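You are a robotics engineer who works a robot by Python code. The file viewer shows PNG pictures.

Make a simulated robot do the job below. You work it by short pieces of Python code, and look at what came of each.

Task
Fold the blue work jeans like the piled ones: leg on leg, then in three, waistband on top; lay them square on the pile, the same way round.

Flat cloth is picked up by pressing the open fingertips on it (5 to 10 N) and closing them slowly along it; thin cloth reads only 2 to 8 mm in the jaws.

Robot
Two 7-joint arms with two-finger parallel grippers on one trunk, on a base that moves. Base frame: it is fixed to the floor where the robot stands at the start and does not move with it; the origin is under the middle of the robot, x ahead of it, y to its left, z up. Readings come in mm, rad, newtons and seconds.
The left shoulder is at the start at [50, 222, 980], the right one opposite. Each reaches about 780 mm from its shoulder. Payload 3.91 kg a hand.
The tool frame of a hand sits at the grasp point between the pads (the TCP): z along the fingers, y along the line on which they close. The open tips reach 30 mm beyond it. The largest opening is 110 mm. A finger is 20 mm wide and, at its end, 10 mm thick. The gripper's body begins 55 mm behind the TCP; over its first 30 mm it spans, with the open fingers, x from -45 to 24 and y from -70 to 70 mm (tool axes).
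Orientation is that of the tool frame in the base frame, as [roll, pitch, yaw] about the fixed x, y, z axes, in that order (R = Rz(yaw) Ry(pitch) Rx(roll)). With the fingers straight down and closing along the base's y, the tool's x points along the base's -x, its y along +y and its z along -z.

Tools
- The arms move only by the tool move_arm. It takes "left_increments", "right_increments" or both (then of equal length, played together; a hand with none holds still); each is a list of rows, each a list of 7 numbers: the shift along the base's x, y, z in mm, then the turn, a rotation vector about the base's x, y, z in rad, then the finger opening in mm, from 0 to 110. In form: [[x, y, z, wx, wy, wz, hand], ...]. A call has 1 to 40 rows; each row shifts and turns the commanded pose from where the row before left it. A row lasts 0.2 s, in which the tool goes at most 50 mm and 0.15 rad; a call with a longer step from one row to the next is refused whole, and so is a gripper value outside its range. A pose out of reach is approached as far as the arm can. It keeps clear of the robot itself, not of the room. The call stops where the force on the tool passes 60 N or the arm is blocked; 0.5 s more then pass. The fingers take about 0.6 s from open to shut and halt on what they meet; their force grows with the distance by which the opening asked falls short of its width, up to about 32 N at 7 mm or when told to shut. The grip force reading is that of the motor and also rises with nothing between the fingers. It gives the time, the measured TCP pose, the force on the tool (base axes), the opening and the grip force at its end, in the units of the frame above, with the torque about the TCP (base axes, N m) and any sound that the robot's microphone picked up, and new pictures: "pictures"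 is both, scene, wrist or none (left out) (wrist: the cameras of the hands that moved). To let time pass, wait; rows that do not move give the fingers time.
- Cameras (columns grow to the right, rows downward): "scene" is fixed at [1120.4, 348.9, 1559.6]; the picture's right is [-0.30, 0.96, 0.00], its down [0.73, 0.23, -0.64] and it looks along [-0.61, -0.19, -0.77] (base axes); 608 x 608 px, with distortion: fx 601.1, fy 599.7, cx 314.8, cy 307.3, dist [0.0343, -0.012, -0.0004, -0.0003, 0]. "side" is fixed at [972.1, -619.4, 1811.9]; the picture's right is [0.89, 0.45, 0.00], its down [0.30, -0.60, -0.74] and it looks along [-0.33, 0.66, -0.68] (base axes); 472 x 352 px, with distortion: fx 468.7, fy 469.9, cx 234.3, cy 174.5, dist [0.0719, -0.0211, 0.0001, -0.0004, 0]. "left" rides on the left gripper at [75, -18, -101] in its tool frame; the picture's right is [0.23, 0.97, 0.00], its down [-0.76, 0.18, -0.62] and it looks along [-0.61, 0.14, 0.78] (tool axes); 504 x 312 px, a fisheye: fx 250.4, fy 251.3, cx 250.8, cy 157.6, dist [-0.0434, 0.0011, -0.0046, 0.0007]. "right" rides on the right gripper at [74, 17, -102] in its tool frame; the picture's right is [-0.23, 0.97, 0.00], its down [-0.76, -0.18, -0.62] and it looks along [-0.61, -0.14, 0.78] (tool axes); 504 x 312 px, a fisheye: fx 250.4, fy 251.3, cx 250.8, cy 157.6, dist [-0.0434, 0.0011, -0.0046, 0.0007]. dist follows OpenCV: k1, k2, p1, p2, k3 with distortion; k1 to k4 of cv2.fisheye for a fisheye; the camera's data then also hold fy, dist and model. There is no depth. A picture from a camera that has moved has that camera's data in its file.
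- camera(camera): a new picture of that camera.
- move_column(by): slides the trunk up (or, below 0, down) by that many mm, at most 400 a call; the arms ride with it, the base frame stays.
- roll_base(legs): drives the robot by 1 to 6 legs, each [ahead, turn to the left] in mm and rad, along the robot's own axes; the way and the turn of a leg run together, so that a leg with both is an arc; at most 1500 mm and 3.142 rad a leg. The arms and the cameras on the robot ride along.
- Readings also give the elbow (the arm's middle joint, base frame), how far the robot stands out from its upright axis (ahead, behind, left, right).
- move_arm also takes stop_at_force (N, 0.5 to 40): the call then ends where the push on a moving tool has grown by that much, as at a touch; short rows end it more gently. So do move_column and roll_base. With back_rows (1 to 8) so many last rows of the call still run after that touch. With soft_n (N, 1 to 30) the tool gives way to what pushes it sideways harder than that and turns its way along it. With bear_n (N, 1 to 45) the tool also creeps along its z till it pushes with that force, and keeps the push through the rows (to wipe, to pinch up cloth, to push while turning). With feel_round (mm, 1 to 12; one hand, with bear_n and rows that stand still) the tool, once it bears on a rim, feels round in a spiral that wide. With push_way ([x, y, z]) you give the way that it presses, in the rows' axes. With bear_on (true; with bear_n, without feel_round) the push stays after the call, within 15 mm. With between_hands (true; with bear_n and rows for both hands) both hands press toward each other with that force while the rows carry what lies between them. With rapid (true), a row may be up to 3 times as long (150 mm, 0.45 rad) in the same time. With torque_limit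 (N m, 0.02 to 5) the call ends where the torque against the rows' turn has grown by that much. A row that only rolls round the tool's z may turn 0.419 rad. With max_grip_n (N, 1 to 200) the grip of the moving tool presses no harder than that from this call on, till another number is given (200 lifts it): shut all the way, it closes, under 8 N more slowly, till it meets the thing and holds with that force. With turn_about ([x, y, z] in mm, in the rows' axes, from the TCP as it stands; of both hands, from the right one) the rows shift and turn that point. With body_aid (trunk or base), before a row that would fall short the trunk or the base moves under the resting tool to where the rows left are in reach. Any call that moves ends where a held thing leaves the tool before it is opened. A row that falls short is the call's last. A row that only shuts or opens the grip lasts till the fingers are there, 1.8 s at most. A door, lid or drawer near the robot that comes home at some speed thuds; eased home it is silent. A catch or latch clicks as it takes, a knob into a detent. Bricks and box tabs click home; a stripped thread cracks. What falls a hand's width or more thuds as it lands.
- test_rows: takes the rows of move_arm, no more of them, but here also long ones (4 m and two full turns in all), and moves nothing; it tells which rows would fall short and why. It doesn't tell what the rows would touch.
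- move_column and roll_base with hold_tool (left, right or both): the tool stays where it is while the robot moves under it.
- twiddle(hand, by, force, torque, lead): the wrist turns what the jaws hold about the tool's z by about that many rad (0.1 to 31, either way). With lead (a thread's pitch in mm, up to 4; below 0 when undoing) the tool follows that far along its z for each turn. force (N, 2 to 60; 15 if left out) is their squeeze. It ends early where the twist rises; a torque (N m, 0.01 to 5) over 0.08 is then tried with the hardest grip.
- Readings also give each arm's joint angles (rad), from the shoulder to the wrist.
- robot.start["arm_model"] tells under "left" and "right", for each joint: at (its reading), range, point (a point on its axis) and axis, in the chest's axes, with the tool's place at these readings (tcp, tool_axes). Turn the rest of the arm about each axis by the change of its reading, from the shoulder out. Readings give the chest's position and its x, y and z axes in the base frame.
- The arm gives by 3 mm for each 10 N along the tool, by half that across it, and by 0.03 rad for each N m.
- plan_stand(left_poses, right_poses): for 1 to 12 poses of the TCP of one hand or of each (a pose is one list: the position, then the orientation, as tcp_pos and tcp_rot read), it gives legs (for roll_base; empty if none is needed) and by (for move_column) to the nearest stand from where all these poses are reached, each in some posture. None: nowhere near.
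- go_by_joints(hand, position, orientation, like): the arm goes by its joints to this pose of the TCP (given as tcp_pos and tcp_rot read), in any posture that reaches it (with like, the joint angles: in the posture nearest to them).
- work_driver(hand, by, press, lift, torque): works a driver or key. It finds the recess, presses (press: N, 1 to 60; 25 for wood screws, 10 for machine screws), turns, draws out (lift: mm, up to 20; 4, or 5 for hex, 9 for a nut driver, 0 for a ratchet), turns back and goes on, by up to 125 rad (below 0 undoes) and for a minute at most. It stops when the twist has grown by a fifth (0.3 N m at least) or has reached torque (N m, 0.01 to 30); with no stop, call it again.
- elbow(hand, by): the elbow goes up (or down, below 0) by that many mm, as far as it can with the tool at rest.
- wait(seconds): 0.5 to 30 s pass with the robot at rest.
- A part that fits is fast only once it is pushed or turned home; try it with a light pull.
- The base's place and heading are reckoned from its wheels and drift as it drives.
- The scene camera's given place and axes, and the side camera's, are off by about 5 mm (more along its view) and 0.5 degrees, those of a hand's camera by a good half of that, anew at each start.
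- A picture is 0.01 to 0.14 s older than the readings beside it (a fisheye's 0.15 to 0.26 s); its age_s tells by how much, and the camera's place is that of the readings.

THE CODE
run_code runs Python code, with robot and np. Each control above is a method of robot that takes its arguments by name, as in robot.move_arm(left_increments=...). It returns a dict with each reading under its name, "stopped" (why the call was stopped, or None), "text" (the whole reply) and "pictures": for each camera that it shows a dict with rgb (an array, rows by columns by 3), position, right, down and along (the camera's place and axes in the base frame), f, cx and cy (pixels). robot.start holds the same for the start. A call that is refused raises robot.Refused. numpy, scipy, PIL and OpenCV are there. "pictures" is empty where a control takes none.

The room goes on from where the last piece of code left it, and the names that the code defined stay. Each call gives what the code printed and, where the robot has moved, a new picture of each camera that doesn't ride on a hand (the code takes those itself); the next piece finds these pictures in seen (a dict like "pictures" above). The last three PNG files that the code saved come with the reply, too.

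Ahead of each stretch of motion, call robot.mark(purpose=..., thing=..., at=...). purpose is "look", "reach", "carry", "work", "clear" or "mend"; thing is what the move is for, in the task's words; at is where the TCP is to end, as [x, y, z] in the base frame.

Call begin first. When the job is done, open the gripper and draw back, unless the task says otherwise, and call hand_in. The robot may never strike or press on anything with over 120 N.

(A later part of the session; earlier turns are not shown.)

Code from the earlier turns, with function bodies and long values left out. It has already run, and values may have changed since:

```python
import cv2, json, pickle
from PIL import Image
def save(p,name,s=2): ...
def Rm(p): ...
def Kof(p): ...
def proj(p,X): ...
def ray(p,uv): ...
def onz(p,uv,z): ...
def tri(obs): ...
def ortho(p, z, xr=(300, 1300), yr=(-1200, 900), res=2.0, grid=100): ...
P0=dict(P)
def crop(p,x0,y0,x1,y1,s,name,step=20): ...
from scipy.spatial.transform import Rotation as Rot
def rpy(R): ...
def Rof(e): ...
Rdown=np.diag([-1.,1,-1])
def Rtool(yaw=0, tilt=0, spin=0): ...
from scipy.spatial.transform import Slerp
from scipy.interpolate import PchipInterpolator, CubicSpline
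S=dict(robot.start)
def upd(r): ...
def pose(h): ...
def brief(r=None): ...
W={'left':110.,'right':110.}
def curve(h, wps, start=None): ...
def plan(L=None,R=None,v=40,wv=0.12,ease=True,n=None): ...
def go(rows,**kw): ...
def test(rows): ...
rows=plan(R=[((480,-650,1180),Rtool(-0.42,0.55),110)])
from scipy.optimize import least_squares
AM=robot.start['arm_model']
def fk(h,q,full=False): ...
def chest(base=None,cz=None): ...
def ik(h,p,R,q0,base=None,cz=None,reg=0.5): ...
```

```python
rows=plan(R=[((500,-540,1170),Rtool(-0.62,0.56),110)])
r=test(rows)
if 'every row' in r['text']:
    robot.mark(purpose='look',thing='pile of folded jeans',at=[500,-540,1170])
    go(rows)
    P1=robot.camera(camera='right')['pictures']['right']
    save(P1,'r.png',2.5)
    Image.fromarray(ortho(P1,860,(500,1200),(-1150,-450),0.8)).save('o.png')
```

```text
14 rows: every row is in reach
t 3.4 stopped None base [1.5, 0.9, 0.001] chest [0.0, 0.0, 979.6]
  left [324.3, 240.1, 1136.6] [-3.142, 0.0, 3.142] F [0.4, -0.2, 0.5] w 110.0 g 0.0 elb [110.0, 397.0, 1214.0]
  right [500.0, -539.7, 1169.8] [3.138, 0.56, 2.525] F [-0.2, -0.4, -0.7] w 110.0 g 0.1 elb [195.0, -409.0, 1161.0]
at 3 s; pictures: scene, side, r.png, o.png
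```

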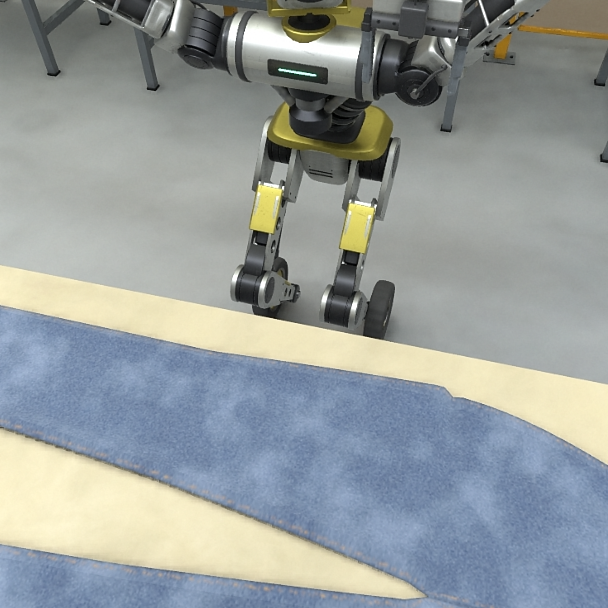

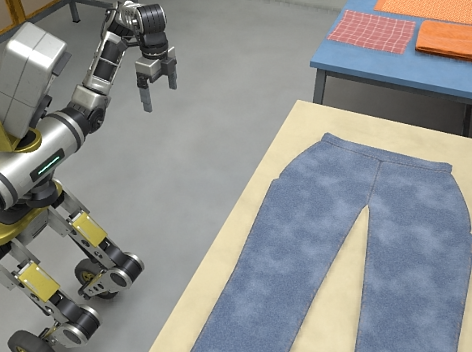

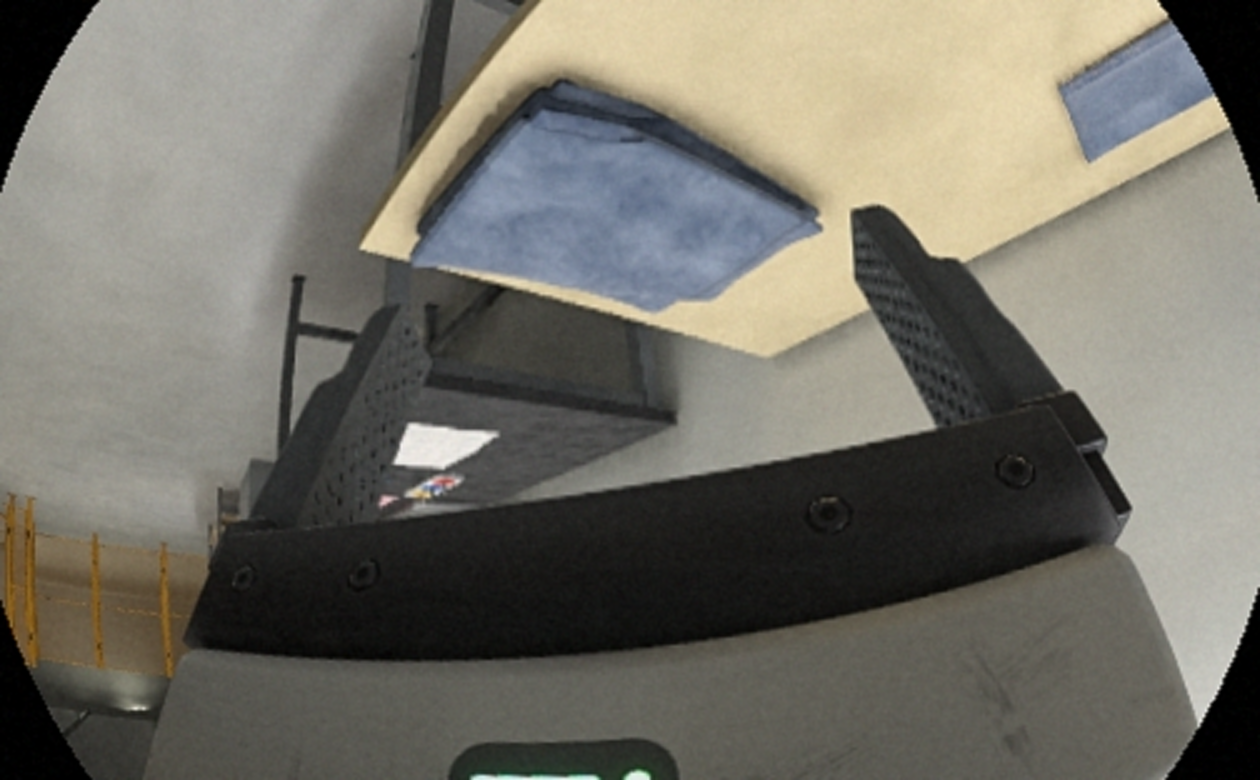

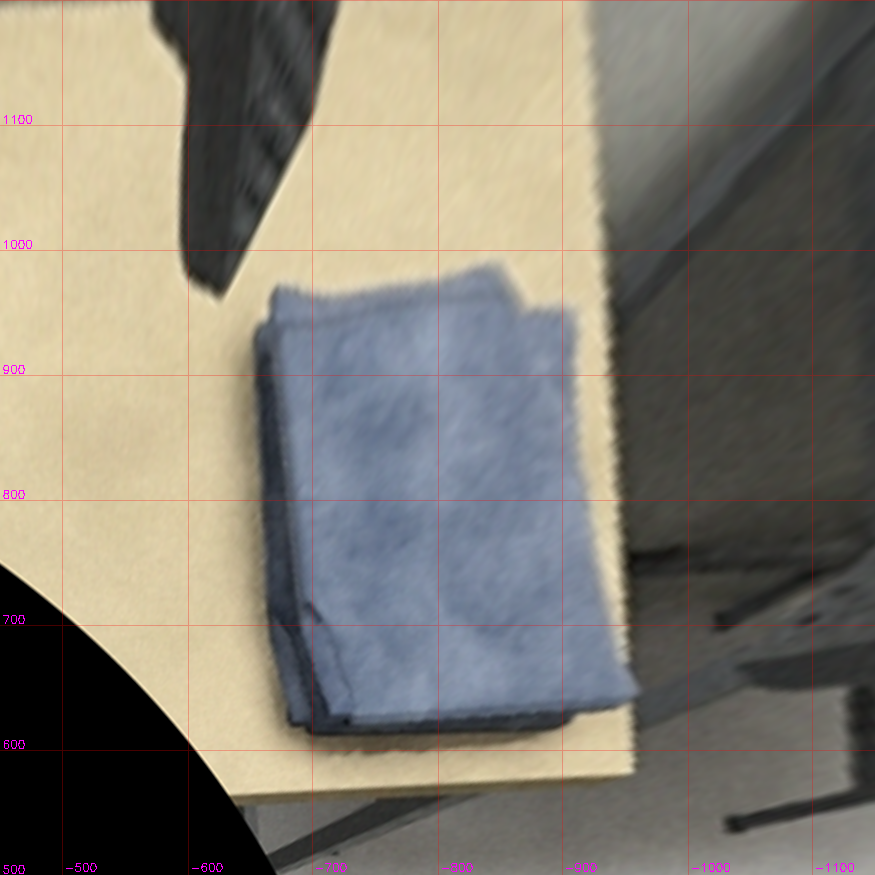

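```python
def snap(c,n=6):
    ps=[robot.camera(camera=c)['pictures'][c] for i in range(n)]
    p=dict(ps[-1]);p['rgb']=np.mean([q['rgb'].astype(float) for q in ps],0).round().astype(np.uint8);return p
P1=snap('right',10)
def enh(im,lo=20,hi=200,sh=1.0,sig=3):
    f=im.astype(np.float32);f=f+sh*(f-cv2.GaussianBlur(f,(0,0),sig))
    return np.clip((f-lo)/(hi-lo)*255,0,255).astype(np.uint8)
q=dict(P1);q['rgb']=enh(P1['rgb'],10,200,0.8,1.2)
crop(q,135,15,345,150,6,'a.png',10)
Image.fromarray(enh(ortho(P1,850,(550,1100),(-1050,-550),0.6),10,200,1.0,5)).save('o.png')
Image.fromarray(ortho(P1,804,(450,1450),(-1150,0),1.2)).save('o2.png')
print(tri([(P1,(164.5,105.5)),(P0['right'],(36.8,222.5))]))
print(tri([(P1,(144,98.5)),(P0['right'],(29.8,207.8))]))
print(tri([(P1,(224,32)),(P0['right'],(73,213.5))]))
```

```text
(array([ 655.63080171, -990.37388105,  837.34148474]), [np.float64(2.852105652775706), np.float64(2.852105652775675)])
(array([  612.45414803, -1043.86390041,   794.50330903]), [np.float64(1.1602038423978005), np.float64(1.1602038423978043)])
(array([ 639.69098255, -708.83679987,  820.20724398]), [np.float64(5.033196768548401), np.float64(5.033196768548057)])
at 3 s; pictures: a.png, o.png, o2.png
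```

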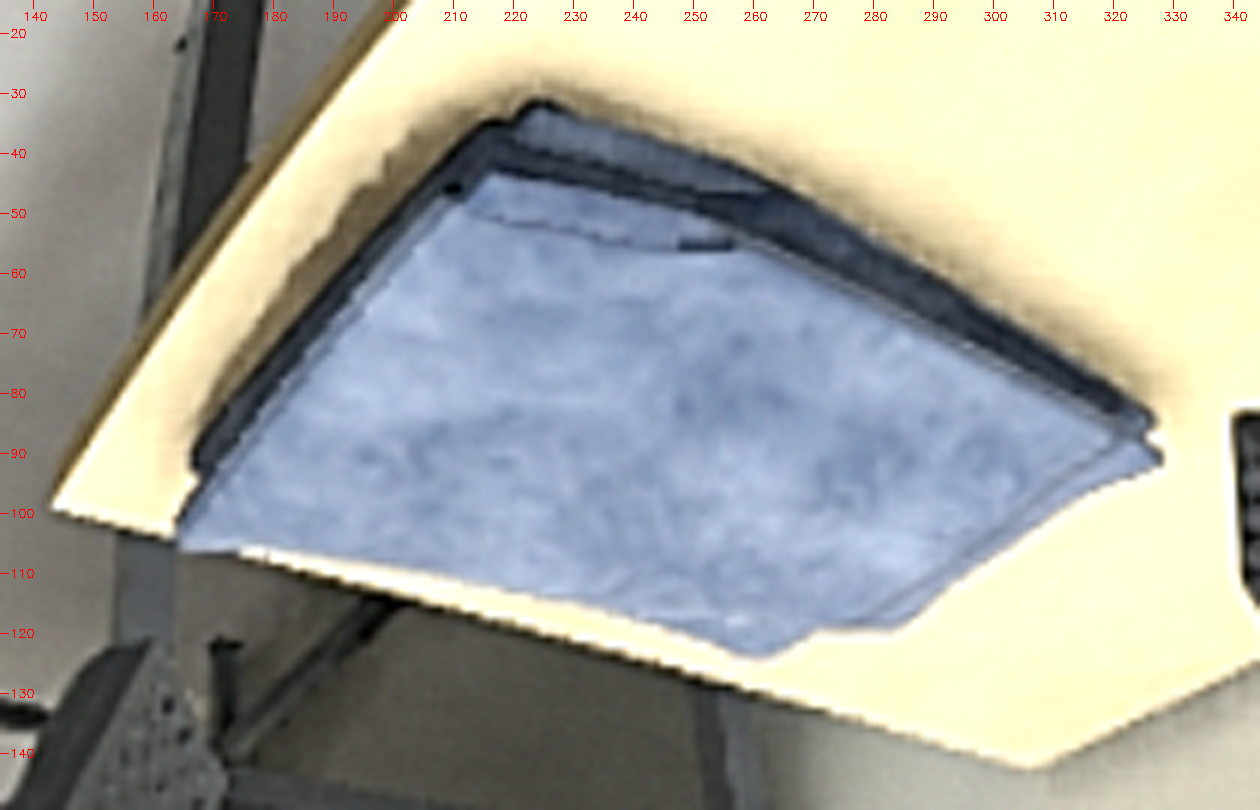

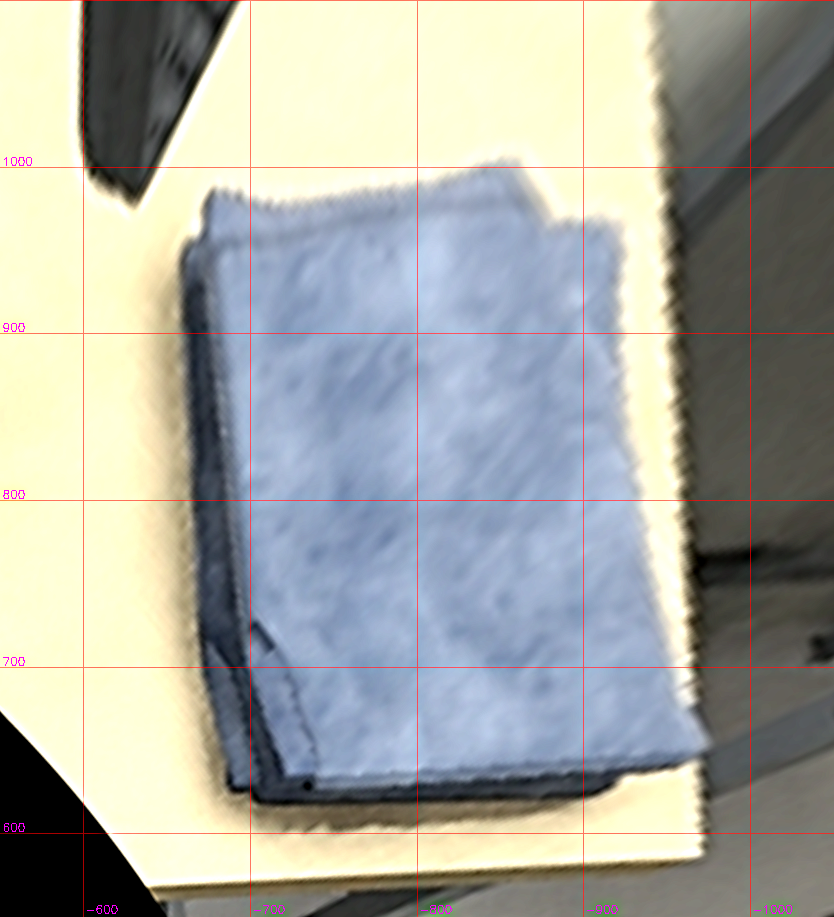

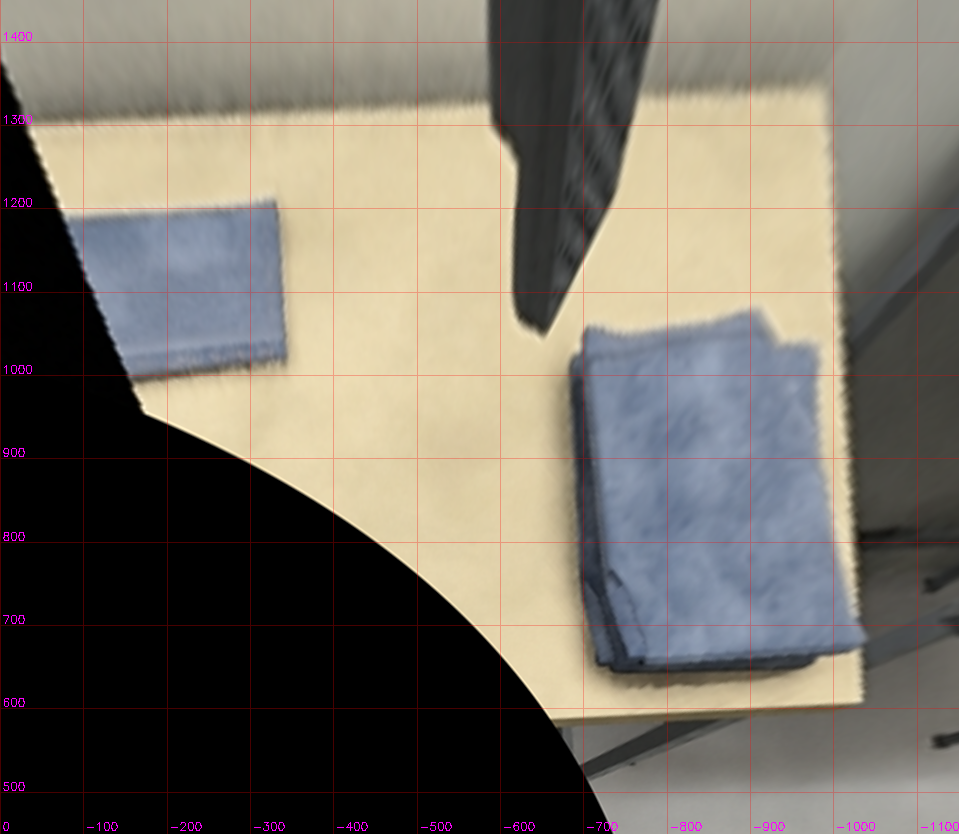

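```python
Ps=snap('scene',8);Pd=snap('side',8);Pl=snap('left',6)
TH=0.0527
eu=np.array([np.cos(TH),np.sin(TH),0]);ev=np.array([-np.sin(TH),np.cos(TH),0]);O=np.array([556.,0,0])
def T(u,v,z=0): return O+u*eu+v*ev+np.array([0,0,z])
def UV(X): X=np.asarray(X,float)-O; return np.stack([X@eu,X@ev,X[...,2]],-1)
def orthoT(p,z,ur=(-50,800),vr=(-1100,900),res=2.0,grid=100,alpha=0.28):
    us=np.arange(ur[1],ur[0],-res); vs=np.arange(vr[1],vr[0],-res)
    V,U=np.meshgrid(vs,us)
    X=O+U.ravel()[:,None]*eu+V.ravel()[:,None]*ev+np.array([0,0,z])
    uv=proj(p,X).astype(np.float32)
    im=np.ascontiguousarray(cv2.remap(p['rgb'],uv[:,0].reshape(U.shape),uv[:,1].reshape(U.shape),cv2.INTER_CUBIC,borderValue=(0,0,0)))
    if grid:
        ov=im.copy()
        gu=range(int(np.ceil(ur[0]/grid))*grid,ur[1]+1,grid);gv=range(int(np.ceil(vr[0]/grid))*grid,vr[1]+1,grid)
        for x in gu: r=int(round((ur[1]-x)/res)); cv2.line(ov,(0,r),(im.shape[1],r),(255,0,0),1)
        for y in gv: c=int(round((vr[1]-y)/res)); cv2.line(ov,(c,0),(c,im.shape[0]),(255,0,0),1)
        im=cv2.addWeighted(im,1-alpha,ov,alpha,0)
        for x in gu: r=int(round((ur[1]-x)/res)); cv2.putText(im,str(x),(2,r-2),0,0.38,(255,0,255),1)
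        for y in gv: c=int(round((vr[1]-y)/res)); cv2.putText(im,str(y),(c+2,im.shape[0]-4),0,0.38,(255,0,255),1)
    return im
Image.fromarray(orthoT(Pd,804,(-50,700),(-300,900),1.0,50)).save('a.png')
Image.fromarray(orthoT(Ps,804,(-50,450),(100,650),0.5,0)).save('b.png')
Image.fromarray(np.hstack([orthoT(Pl,804,(-50,800),(-650,0),1.2,50),orthoT(P1,804,(-50,800),(-700,-50),1.2,50)])).save('c.png')
```

```text
at 3 s; pictures: a.png, b.png, c.png
```

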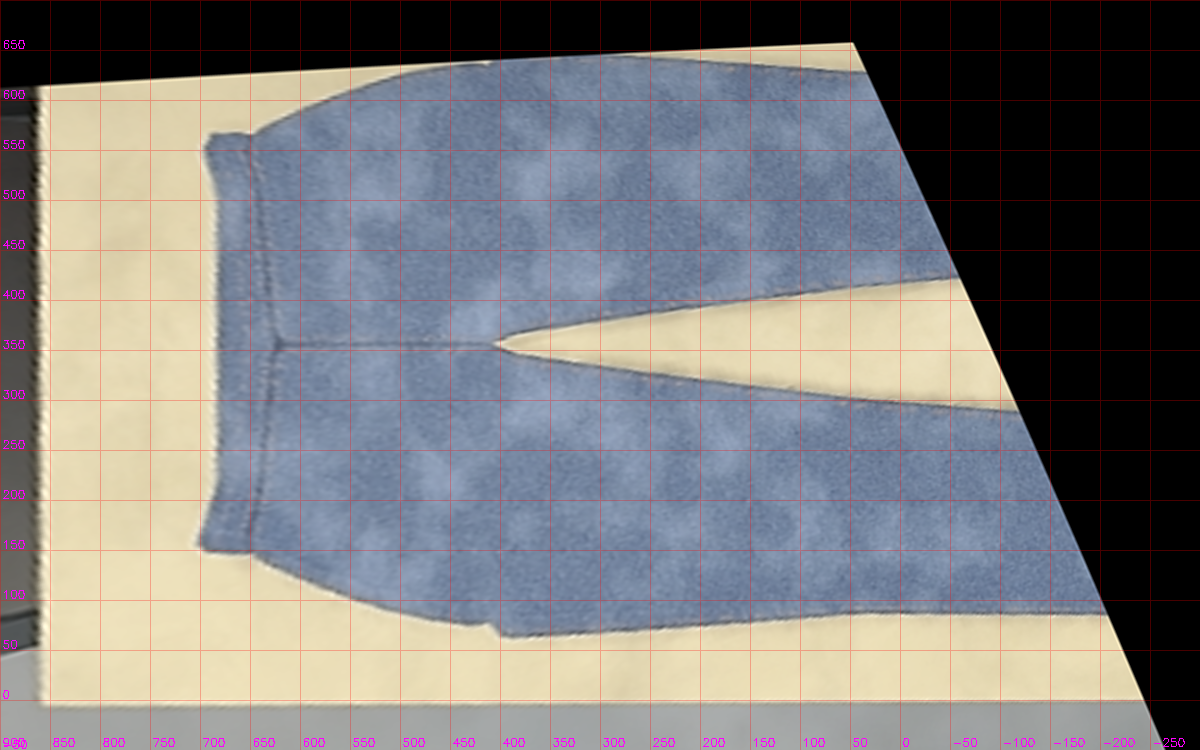

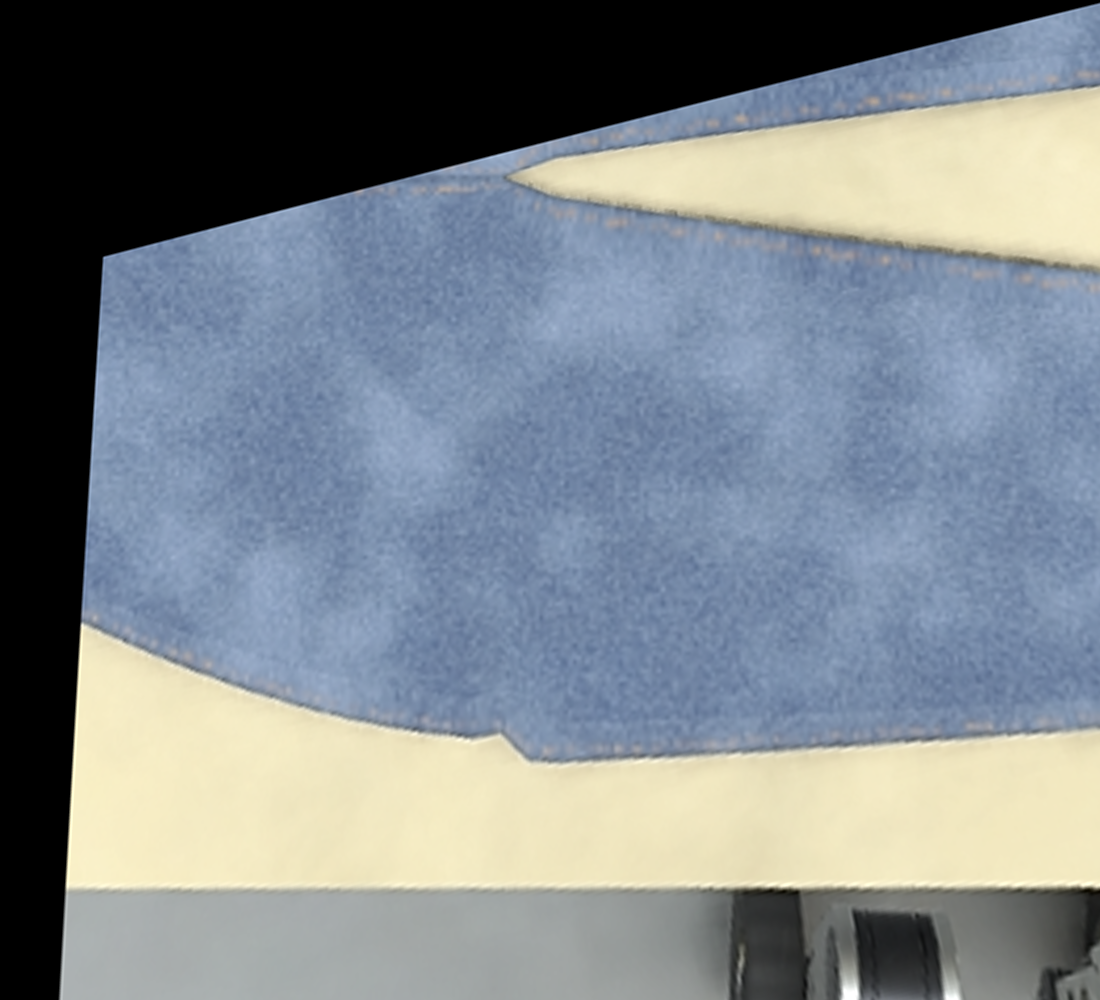

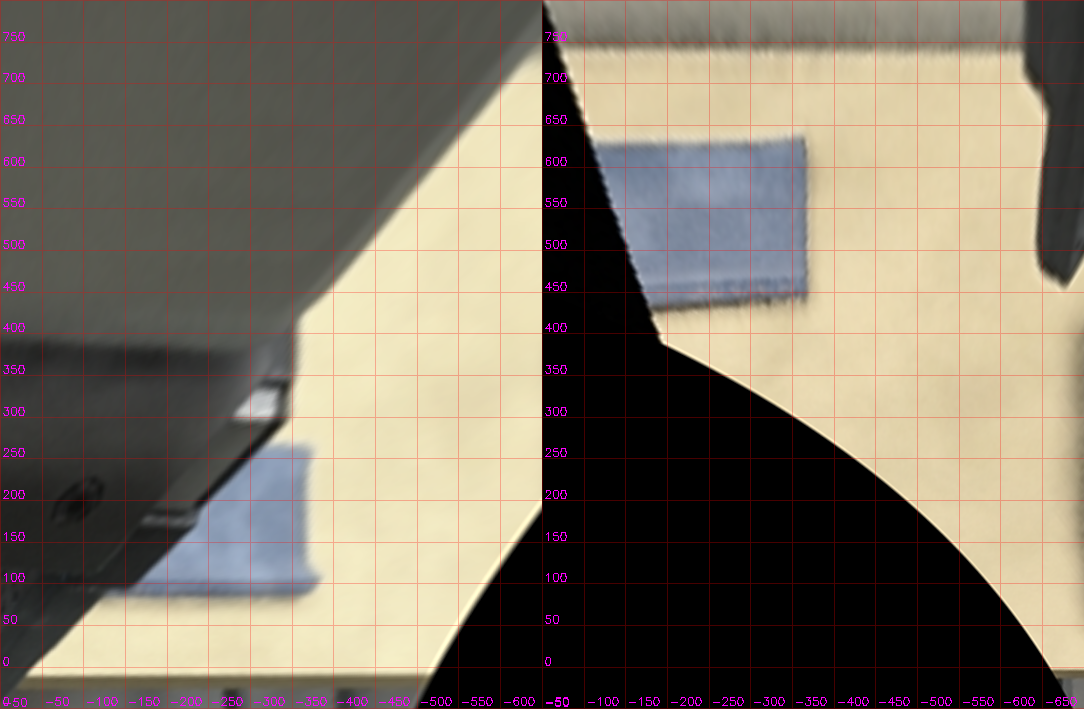

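```python
ZT=803.
def RT(yaw=0,tilt=0,spin=0): return Rtool(TH+yaw,tilt,spin)
def tip2tcp(p,R):
    # p: where the lowest edge of the fingertips is to be
    zz=R[:,2];xx=R[:,0]
    low=30*zz+(10*xx*(-np.sign(xx[2])) if abs(xx[2])>0.05 else 0)
    return np.array(p)-low
def virt(p,R,base):
    # pose as seen from a future stand, mapped on the present one
    c,Rc=chest(base);c0,R0=chest()
    M=R0@Rc.T
    return c0+M@(np.array(p)-c),M@R
def longrows(h,poses,start=None):
    p0,R0=start or pose(h);rows=[]
    for p,R in poses:
        rows.append([float(x) for x in list(p-p0)+list(Rot.from_matrix(R@R0.T).as_rotvec())]+[60.]);p0,R0=p,R
    return rows
def stand(u,v,dh=0): p=T(u,v);return [p[0],p[1],TH+dh]
for ub,vb,tl in [(-85,95,0.65),(-85,95,0.75),(-75,95,0.6),(-100,95,0.8)]:
    b=stand(ub,vb)
    seqL=[(T(250,450,1080),RT(0.2,0.3,np.pi/2)),(T(450,550,1000),RT(0.3,0.5,np.pi*0.99))]
    seqR=[(T(350,-300,1080),RT(-0.2,0.3,-np.pi/2)),(T(450,-320,1000),RT(-0.25,0.5,-np.pi*0.99))]
    for (ul,hl,ur,hr,t) in [(580,0,608,0,tl),(500,130,520,140,tl),(357,205,357,230,0.8),(240,130,230,130,0.85),(134,15,106,15,0.9)]:
        Rl=RT(0.3,t,np.pi);Rr=RT(-0.25,t,np.pi)
        seqL.append((tip2tcp(T(ul,570,ZT+hl),Rl),Rl));seqR.append((tip2tcp(T(ur,-325,ZT+hr),Rr),Rr))
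    r=robot.test_rows(left_increments=longrows('left',[virt(p,R,b) for p,R in seqL]))
    print(ub,vb,tl,r['text'])
    r=robot.test_rows(right_increments=longrows('right',[virt(p,R,b) for p,R in seqR]))
    print(ub,vb,tl,r['text'])
    for h,seq in(('left',seqL),('right',seqR)):
        q=np.array(S[h+'_joint angles'])
        for p,R in seq:
            q,e1,e2=ik(h,p,R,q,b)
            if ub==-85 and tl==0.65: print('   ',h,np.round(q,2),round(e1,1),round(e2,3))
```

```text
-85 95 0.65 left hand would fall short: row 7 (row 7: joint 2, 4 at its end (1 is at the shoulder); short by 70.0 mm and 0.035 rad; the last pose is in reach with the trunk moved by -100.0 mm; with body_aid the robot looks for a place from which the rows are in reach)
-85 95 0.65 right hand would fall short: row 7 (row 7: joint 4 at its end (1 is at the shoulder); short by 167.0 mm and 0.052 rad; the last pose is in reach with the trunk moved by 150.0 mm; with body_aid the robot looks for a place from which the rows are in reach)
    left [ 0.29  2.46  0.11  1.85 -0.74  1.43 -1.11] 0.0 0.0
    left [-0.4   2.54  0.06  1.33 -0.71  0.92  0.23] 0.0 0.0
    left [-1.08  2.54  0.31  0.94 -0.78  0.54  0.28] 0.0 0.0
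    left [-0.52  2.46  0.12  1.32 -0.89  0.69  0.36] 0.0 0.0
    left [ 0.22  2.54 -0.33  1.89 -0.96  0.57  0.41] 0.0 0.0
    left [ 0.77  2.54 -0.82  2.35 -1.42  0.49  0.58] 0.0 0.0
    left [ 1.31  2.54 -1.57  2.48 -1.89  0.53  0.46] 35.5 0.083
    right [ 2.74  0.99 -2.26  1.46 -1.2   1.72 -1.05] 0.0 0.0
    right [ 2.54  0.94 -2.4   1.42 -1.33  1.25  0.53] 0.0 0.0
    right [ 1.88  0.65 -2.32  0.87 -1.29  0.73  0.47] 0.0 0.0
    right [ 2.32  0.91 -2.28  1.32 -1.48  1.05  0.6 ] 0.0 0.0
    right [ 2.74  1.39 -2.07  1.94 -1.71  1.52  0.73] 0.0 0.0
    right [ 2.7   2.02 -1.84  2.48 -1.8   1.76  0.62] 3.5 0.016
    right [ 2.67  2.54 -1.56  2.48 -1.62  1.98  0.11] 54.7 0.246
-85 95 0.75 left hand would fall short: row 7 (row 7: joint 2, 4 at its end (1 is at the shoulder); short by 70.0 mm and 0.035 rad; the last pose is in reach with the trunk moved by -100.0 mm; with body_aid the robot looks for a place from which the rows are in reach)
-85 95 0.75 right hand would fall short: row 7 (row 7: joint 4 at its end (1 is at the shoulder); short by 167.0 mm and 0.052 rad; the last pose is in reach with the trunk moved by 150.0 mm; with body_aid the robot looks for a place from which the rows are in reach)
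-75 95 0.6 left hand would fall short: row 7 (row 7: joint 2, 4 at its end (1 is at the shoulder); short by 79.0 mm and 0.035 rad; the last pose is in reach with the trunk moved by -100.0 mm; with body_aid the robot looks for a place from which the rows are in reach)
-75 95 0.6 right hand would fall short: row 7 (row 7: joint 4 at its end (1 is at the shoulder); short by 172.0 mm and 0.052 rad; the last pose is in reach with the trunk moved by 150.0 mm; with body_aid the robot looks for a place from which the rows are in reach)
-100 95 0.8 left hand would fall short: row 7 (row 7: joint 2, 4 at its end (1 is at the shoulder); short by 60.0 mm and 0.017 rad; the last pose is in reach with the trunk moved by -100.0 mm; with body_aid the robot looks for a place from which the rows are in reach)
-100 95 0.8 right hand would fall short: row 7 (row 7: joint 4 at its end (1 is at the shoulder); short by 157.0 mm and 0.052 rad; the last pose is in reach with the trunk moved by 150.0 mm; with body_aid the robot looks for a place from which the rows are in reach)
at 3 s; pictures: scene, side
```

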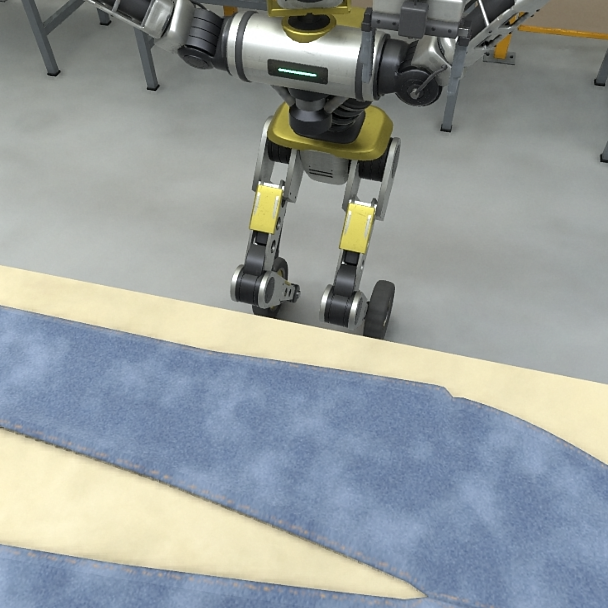

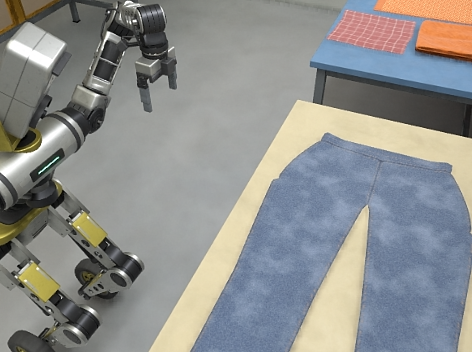

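```python
def sim_legs(b,legs):
    x,y,h=b
    for d,a in legs:
        if abs(a)<1e-6: x+=d*np.cos(h);y+=d*np.sin(h)
        else: x+=d/a*(np.sin(h+a)-np.sin(h));y+=-d/a*(np.cos(h+a)-np.cos(h))
        h+=a
    return np.array([x,y,h])
def scurve(b1,b0=None):
    b0=b0 if b0 is not None else S['robot x, y, heading']
    dh=b1[2]-b0[2]
    s=least_squares(lambda z:(sim_legs(b0,[[z[0],z[1]],[z[0],dh-z[1]]])-b1)[:2],[np.dot(np.array(b1[:2])-b0[:2],[np.cos(b0[2]),np.sin(b0[2])])/2,0.1])
    d,a=s.x;return [[float(d),float(a)],[float(d),float(dh-a)]]
b=stand(-88,95)
for yl,yr,tl in [(0,0,0.6),(0,0,0.7),(0.15,-0.15,0.55),(0.3,-0.25,0.5),(0.3,-0.25,0.42)]:
    Rl=RT(yl,tl,np.pi);Rr=RT(yr,tl,np.pi)
    seqL=[(T(250,450,1080),RT(0.2,0.3,np.pi/2)),(T(450,550,1000),RT(0.2,0.5,np.pi*0.99)),(tip2tcp(T(582,570,ZT),Rl),Rl)]
    seqR=[(T(350,-300,1080),RT(-0.2,0.3,-np.pi/2)),(T(450,-320,1000),RT(-0.2,0.5,-np.pi*0.99)),(tip2tcp(T(610,-330,ZT),Rr),Rr)]
    print(yl,yr,tl,robot.test_rows(left_increments=longrows('left',[virt(p,R,b) for p,R in seqL]),right_increments=longrows('right',[virt(p,R,b) for p,R in seqR]))['text'][:300])
legs=scurve(b);print(legs)
robot.mark(purpose='reach',thing='far leg of the blue work jeans',at=[float(x) for x in T(582,570,830)])
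r=upd(robot.roll_base(legs=legs));brief(r);print(r['text'])
Pr=snap('right',6);Pl=snap('left',6)
Image.fromarray(np.vstack([orthoT(Pr,804,(-50,800),(-1100,900),2),orthoT(Pl,804,(-50,800),(-1100,900),2)])).save('o.png')
```

```text
0 0 0.6 left hand would fall short: row 3 (row 3: joint 1, 2 at its end (1 is at the shoulder); short by 5.0 mm and 0.0 rad; another posture of the arm reaches the last pose; with body_aid the robot looks for a place from which the rows are in reach)
0 0 0.7 every row is in reach
0.15 -0.15 0.55 left hand would fall short: row 3 (row 3: joint 1, 2 at its end (1 is at the shoulder); short by 9.0 mm and 0.0 rad; another posture of the arm reaches the last pose; with body_aid the robot looks for a place from which the rows are in reach)
0.3 -0.25 0.5 left hand would fall short: row 3 (row 3: joint 1, 2 at its end (1 is at the shoulder); short by 19.0 mm and 0.017 rad; another posture of the arm reaches the last pose; with body_aid the robot looks for a place from which the rows are in reach)
0.3 -0.25 0.42 left hand would fall short: row 3 (row 3: joint 1, 2 at its end (1 is at the shoulder); short by 37.0 mm and 0.035 rad; no clear posture reaches the last pose from here; it does with the base 100.0 mm ahead and 0.0 to the left; it does with the tool turned by [0.436, -0.262, 0.157] rad about the bas
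[[236.1784974881547, 0.3544472918837825], [236.1784974881547, -0.30274729188378247]]
t 10.8 stopped stopped in leg 2: the robot was blocked (the scanner: something stands in the base's way); the commanded pose is now the measured one base [452.6, 90.1, 0.067] chest [452.2, 88.0, 979.6]
  left [759.8, 349.5, 1136.4] [3.142, 0.0, -3.074] F [0.6, 0.6, 0.2] w 110.0 g 0.1 elb [535.0, 491.0, 1214.0]
  right [987.5, -416.6, 1169.5] [3.138, 0.562, 2.585] F [-0.3, -0.4, 0.0] w 110.0 g 0.0 elb [674.0, -308.0, 1161.0]
time: 10.8
left_tcp_pos: [759.8, 349.5, 1136.4]
left_tcp_rot: [3.142, 0.0, -3.074]
left_contact_force: [0.6, 0.6, 0.2]
left_ft_torque: [-0.19, 0.11, -0.17]
left_width: 110.0
left_gripper_force: 0.1
left_joint angles: [-0.195, 2.464, 0.855, 1.569, -0.623, 1.915, -2.466]
left_elbow: [535.0, 491.0, 1214.0]
right_tcp_pos: [987.5, -416.6, 1169.5]
right_tcp_rot: [3.138, 0.562, 2.585]
right_contact_force: [-0.3, -0.4, 0.0]
right_ft_torque: [-0.03, -0.01, 0.1]
right_width: 110.0
right_gripper_force: 0.0
right_joint angles: [2.515, 0.737, -2.138, 0.62, -1.491, 1.649, -2.817]
right_elbow: [674.0, -308.0, 1161.0]
trunk travel left (down, up): [-222.0, 261.0]
robot x, y, heading: [452.6, 90.1, 0.067]
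stands out: [560.0, 290.0, 470.0, 610.0]
chest position: [452.2, 88.0, 979.6]
chest axes: [[0.9977, 0.0675, 0.0], [-0.0675, 0.9977, 0.0], [0.0, 0.0, 1.0]]
stops so far: 1
stopped in leg 2: the robot was blocked (the scanner: something stands in the base's way); the commanded pose is now the measured one
at 11 s; pictures: scene, side, o.png
```

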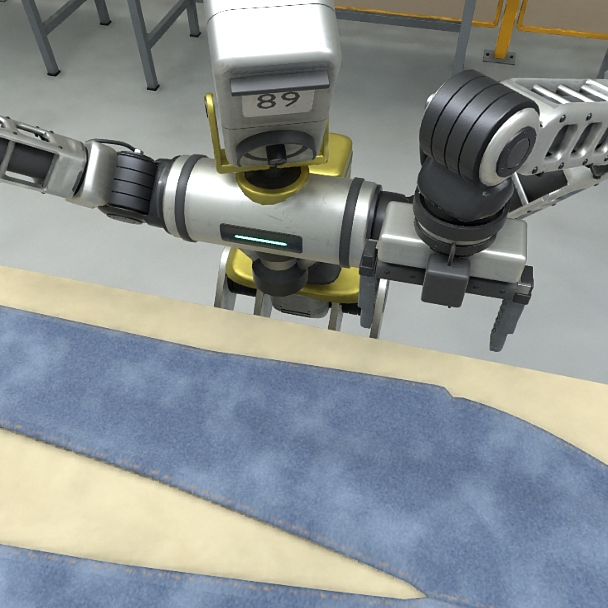

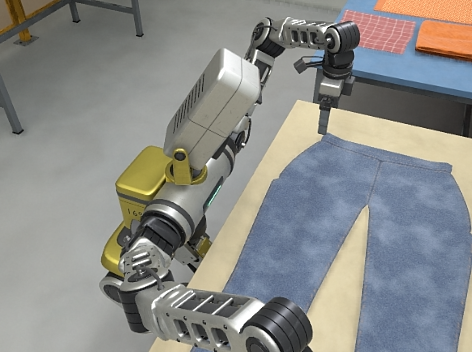

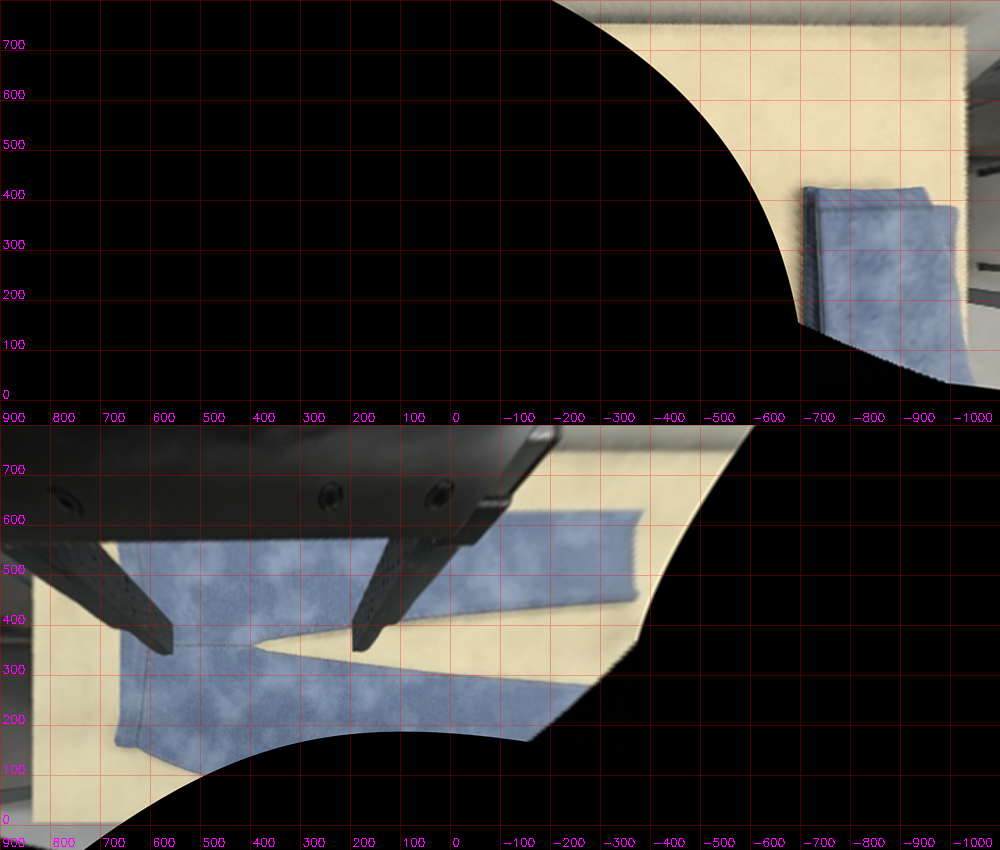

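```python
P2r,P2l=Pr,Pl
for z in (835,):
    Image.fromarray(np.hstack([enh(orthoT(P1,z,(0,500),(-1080,-650),0.7,50),10,200,0.8,4),enh(orthoT(P2r,z,(0,500),(-1080,-650),0.7,50),10,200,0.8,4)])).save('a.png')
Image.fromarray(orthoT(P2l,804,(-50,800),(-500,900),1.1,50)).save('b.png')
save(P2r,'c.png',2.5)
```

```text
at 11 s; pictures: a.png, b.png, c.png
```

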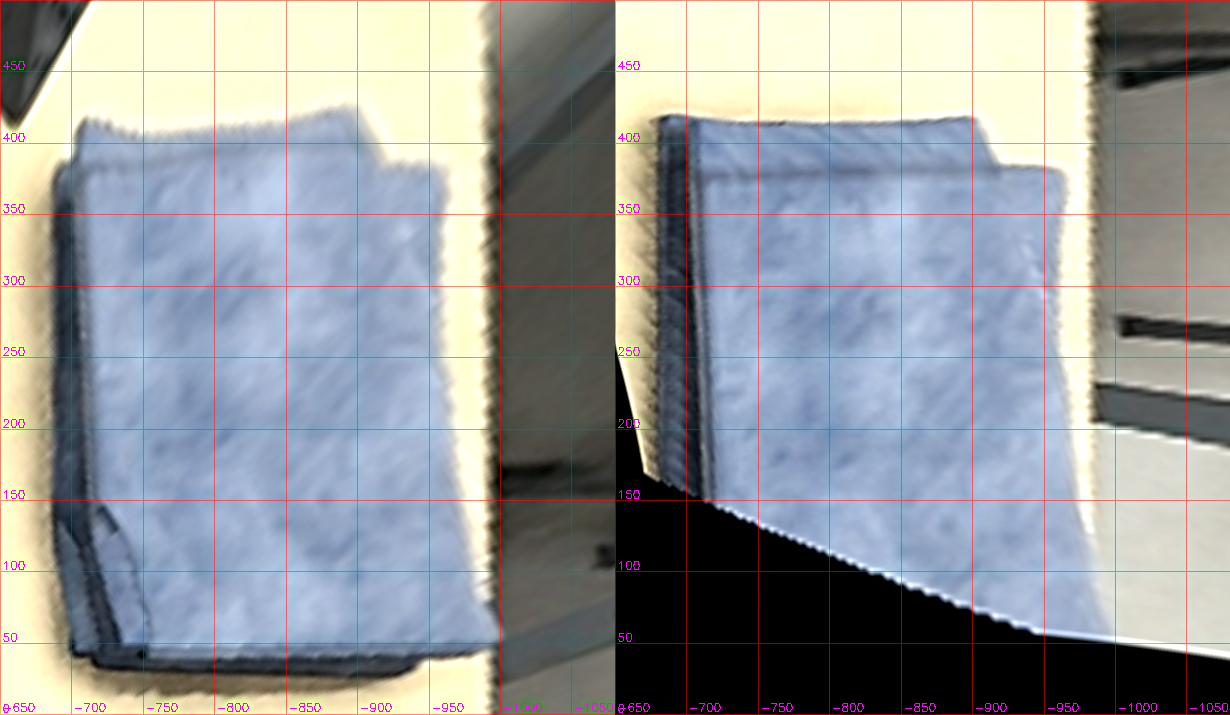

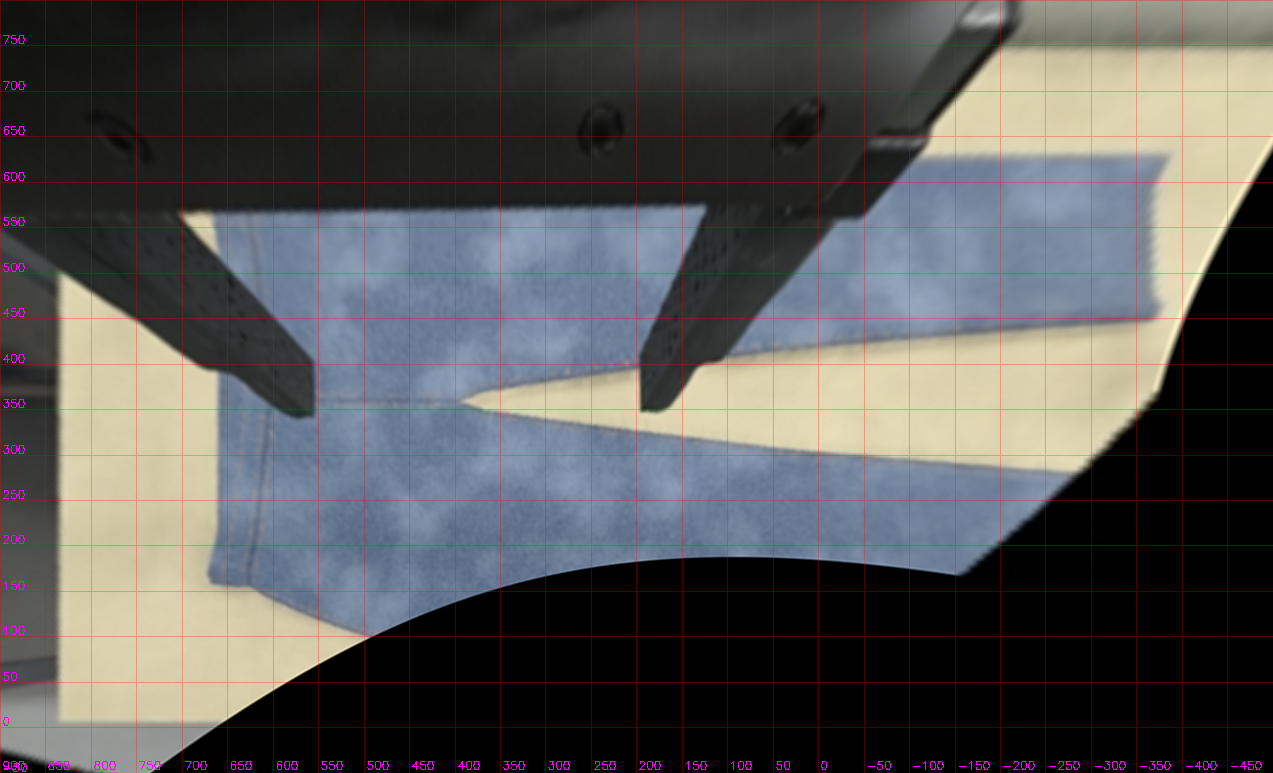

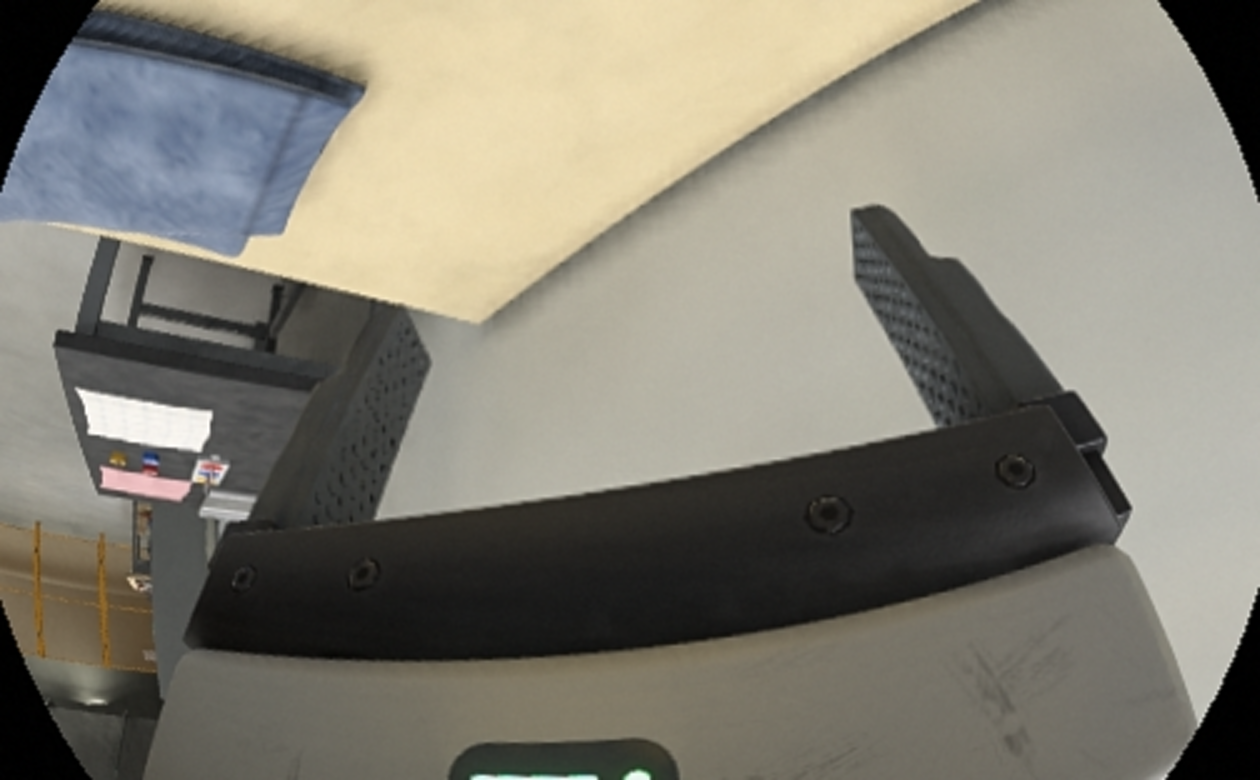

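```python
print(UV([452.6,90.1,0]))
gL=(585,548);gR=(608,-315)
for tl,yl,yr in [(0.62,0,0),(0.66,0,0),(0.7,0,0),(0.74,0,0),(0.62,0.15,-0.15),(0.66,0.15,-0.15)]:
    Rl=RT(yl,tl,np.pi);Rr=RT(yr,tl,np.pi)
    L=[(T(380,450,1060),RT(0,0.35,np.pi/2),90),(tip2tcp(T(gL[0]-30,gL[1],ZT+90),Rl),Rl,68),(tip2tcp(T(gL[0],gL[1],ZT-3),Rl),Rl,68)]
    Rr_=[(T(440,-380,1060),RT(-0.25,0.6,-np.pi/2+0.15),90),(tip2tcp(T(gR[0]-30,gR[1],ZT+90),Rr),Rr,68),(tip2tcp(T(gR[0],gR[1],ZT-3),Rr),Rr,68)]
    rows=plan(L,Rr_,wv=0.135);print(tl,yl,end=' ');test(rows)
```

```text
[-98.51037492  95.42157006   0.        ]
0.62 0 27 rows: left hand would fall short: row 27 (row 27: joint 1, 2 at its end (1 is at the shoulder); short by 22.0 mm and 0.0 rad; another posture of the arm reaches the last pose; with body_aid the robot looks for a place from which the rows are in reach)
0.66 0 28 rows: left hand would fall short: row 28 (row 28: joint 1, 2 at its end (1 is at the shoulder); short by 9.0 mm and 0.0 rad; another posture of the arm reaches the last pose; with body_aid the robot looks for a place from which the rows are in reach)
0.7 0 28 rows: every row is in reach
0.74 0 28 rows: every row is in reach
0.62 0.15 28 rows: left hand would fall short: row 28 (row 28: joint 1, 2 at its end (1 is at the shoulder); short by 15.0 mm and 0.0 rad; another posture of the arm reaches the last pose; with body_aid the robot looks for a place from which the rows are in reach)
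0.66 0.15 28 rows: left hand would fall short: row 28 (row 28: joint 1, 2 at its end (1 is at the shoulder); short by 5.0 mm and 0.0 rad; another posture of the arm reaches the last pose; with body_aid the robot looks for a place from which the rows are in reach)
at 11 s; pictures: scene, side
```

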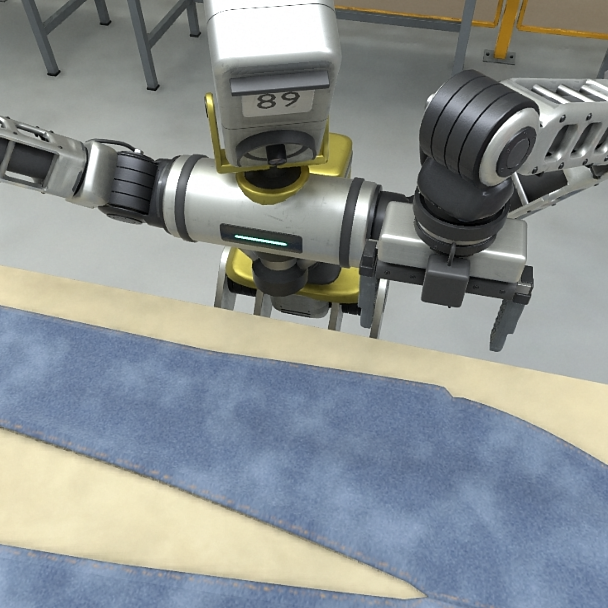

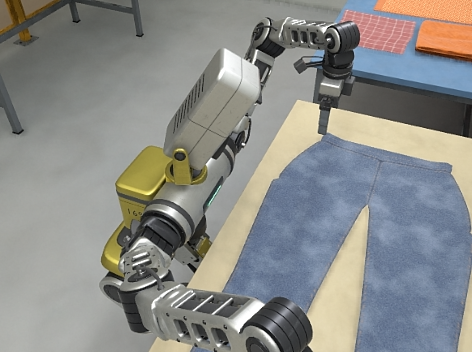

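```python
tl=0.62
Rl=RT(0,tl,np.pi);Rr=RT(0,tl,np.pi)
preL=tip2tcp(T(gL[0]-35,gL[1],ZT+100),Rl)
q0=np.array(S['left_joint angles'])
for seed in ([2.1,0.8,-2.2,1.1,-1.3,0.9,0.4],[1.8,1.0,-1.8,1.1,-1.0,0.8,0.2],[1.5,1.0,-1.4,1.1,-1.0,0.7,0.0]):
    q,e1,e2=ik('left',preL,Rl,np.array(seed));print(np.round(q,2),round(e1,2),round(e2,3))
    c,Rc=chest()
    for s in np.linspace(0,1,6):
        P_,R_,pts=fk('left',q0+(q-q0)*s,True);print('    ',np.round(UV(c+Rc@P_)),np.round(UV(c+Rc@pts[3])))
    for t in (0.5,0.55,0.6,0.65):
        R_=RT(0,t,np.pi);qq,e1,e2=ik('left',tip2tcp(T(*gL,ZT-3),R_),R_,q);print('  grasp',t,np.round(qq,2),round(e1,1))
for t in (0.5,0.55,0.6,0.65):
    R_=RT(0,t,np.pi);qq,e1,e2=ik('right',tip2tcp(T(*gR,ZT-3),R_),R_,np.array([1.88,0.65,-2.32,0.87,-1.29,0.73,0.47]));print('R grasp',t,np.round(qq,2),round(e1,1))
```

```text
[ 2.04  0.82 -2.12  0.9  -1.2   1.   -0.01] 0.0 0.0
     [ 223.  340. 1137.] [   5.  494. 1214.]
     [ 231.  529. 1130.] [ -77.  567. 1143.]
     [ 258.  646. 1017.] [ -82.  609. 1040.]
     [351. 634. 893.] [-11. 614. 972.]
     [460. 564. 852.] [ 85. 583. 983.]
     [541. 548. 933.] [ 143.  526. 1068.]
  grasp 0.5 [ 1.64  0.47 -1.97  0.17 -1.03  1.1  -0.36] 0.1
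  grasp 0.55 [ 1.71  0.61 -2.03  0.49 -1.07  0.96 -0.22] 0.0
  grasp 0.6 [ 1.74  0.68 -2.05  0.63 -1.1   0.87 -0.15] 0.0
  grasp 0.65 [ 1.76  0.74 -2.07  0.74 -1.13  0.78 -0.1 ] 0.0
[ 1.98  0.84 -1.98  0.9  -1.3   1.04  0.01] 0.0 0.0
     [ 223.  340. 1137.] [   5.  494. 1214.]
     [ 231.  528. 1134.] [ -76.  566. 1144.]
     [ 254.  650. 1026.] [ -82.  608. 1043.]
     [344. 647. 903.] [-15. 614. 974.]
     [455. 579. 859.] [ 81. 586. 979.]
     [541. 548. 933.] [ 144.  530. 1056.]
  grasp 0.5 [ 1.63  0.47 -1.84  0.17 -1.15  1.11 -0.36] 0.1
  grasp 0.55 [ 1.68  0.62 -1.9   0.49 -1.19  0.98 -0.2 ] 0.0
  grasp 0.6 [ 1.7   0.7  -1.92  0.63 -1.22  0.9  -0.14] 0.0
  grasp 0.65 [ 1.71  0.75 -1.94  0.74 -1.25  0.82 -0.08] 0.0
[ 1.85  0.86 -1.69  0.9  -1.5   1.13  0.02] 0.0 0.0
     [ 223.  340. 1137.] [   5.  494. 1214.]
     [ 231.  525. 1140.] [ -72.  565. 1147.]
     [ 250.  654. 1042.] [ -81.  607. 1049.]
     [333. 667. 921.] [-20. 615. 976.]
     [446. 603. 872.] [ 74. 589. 970.]
     [541. 548. 933.] [ 147.  534. 1034.]
  grasp 0.5 [ 1.61  0.47 -1.6   0.17 -1.39  1.13 -0.35] 0.1
  grasp 0.55 [ 1.61  0.63 -1.65  0.49 -1.41  1.04 -0.19] 0.0
  grasp 0.6 [ 1.62  0.71 -1.67  0.63 -1.43  0.96 -0.12] 0.0
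  grasp 0.65 [ 1.61  0.77 -1.68  0.74 -1.46  0.89 -0.06] 0.0
R grasp 0.5 [ 1.63  0.41 -1.97  0.14 -1.05  1.09 -0.29] 0.7
R grasp 0.55 [ 1.71  0.55 -2.08  0.47 -1.05  0.94 -0.14] 0.0
R grasp 0.6 [ 1.75  0.62 -2.11  0.62 -1.09  0.85 -0.07] 0.0
R grasp 0.65 [ 1.78  0.67 -2.13  0.73 -1.13  0.76 -0.01] 0.0
at 11 s; pictures: none, as the robot has not moved
```

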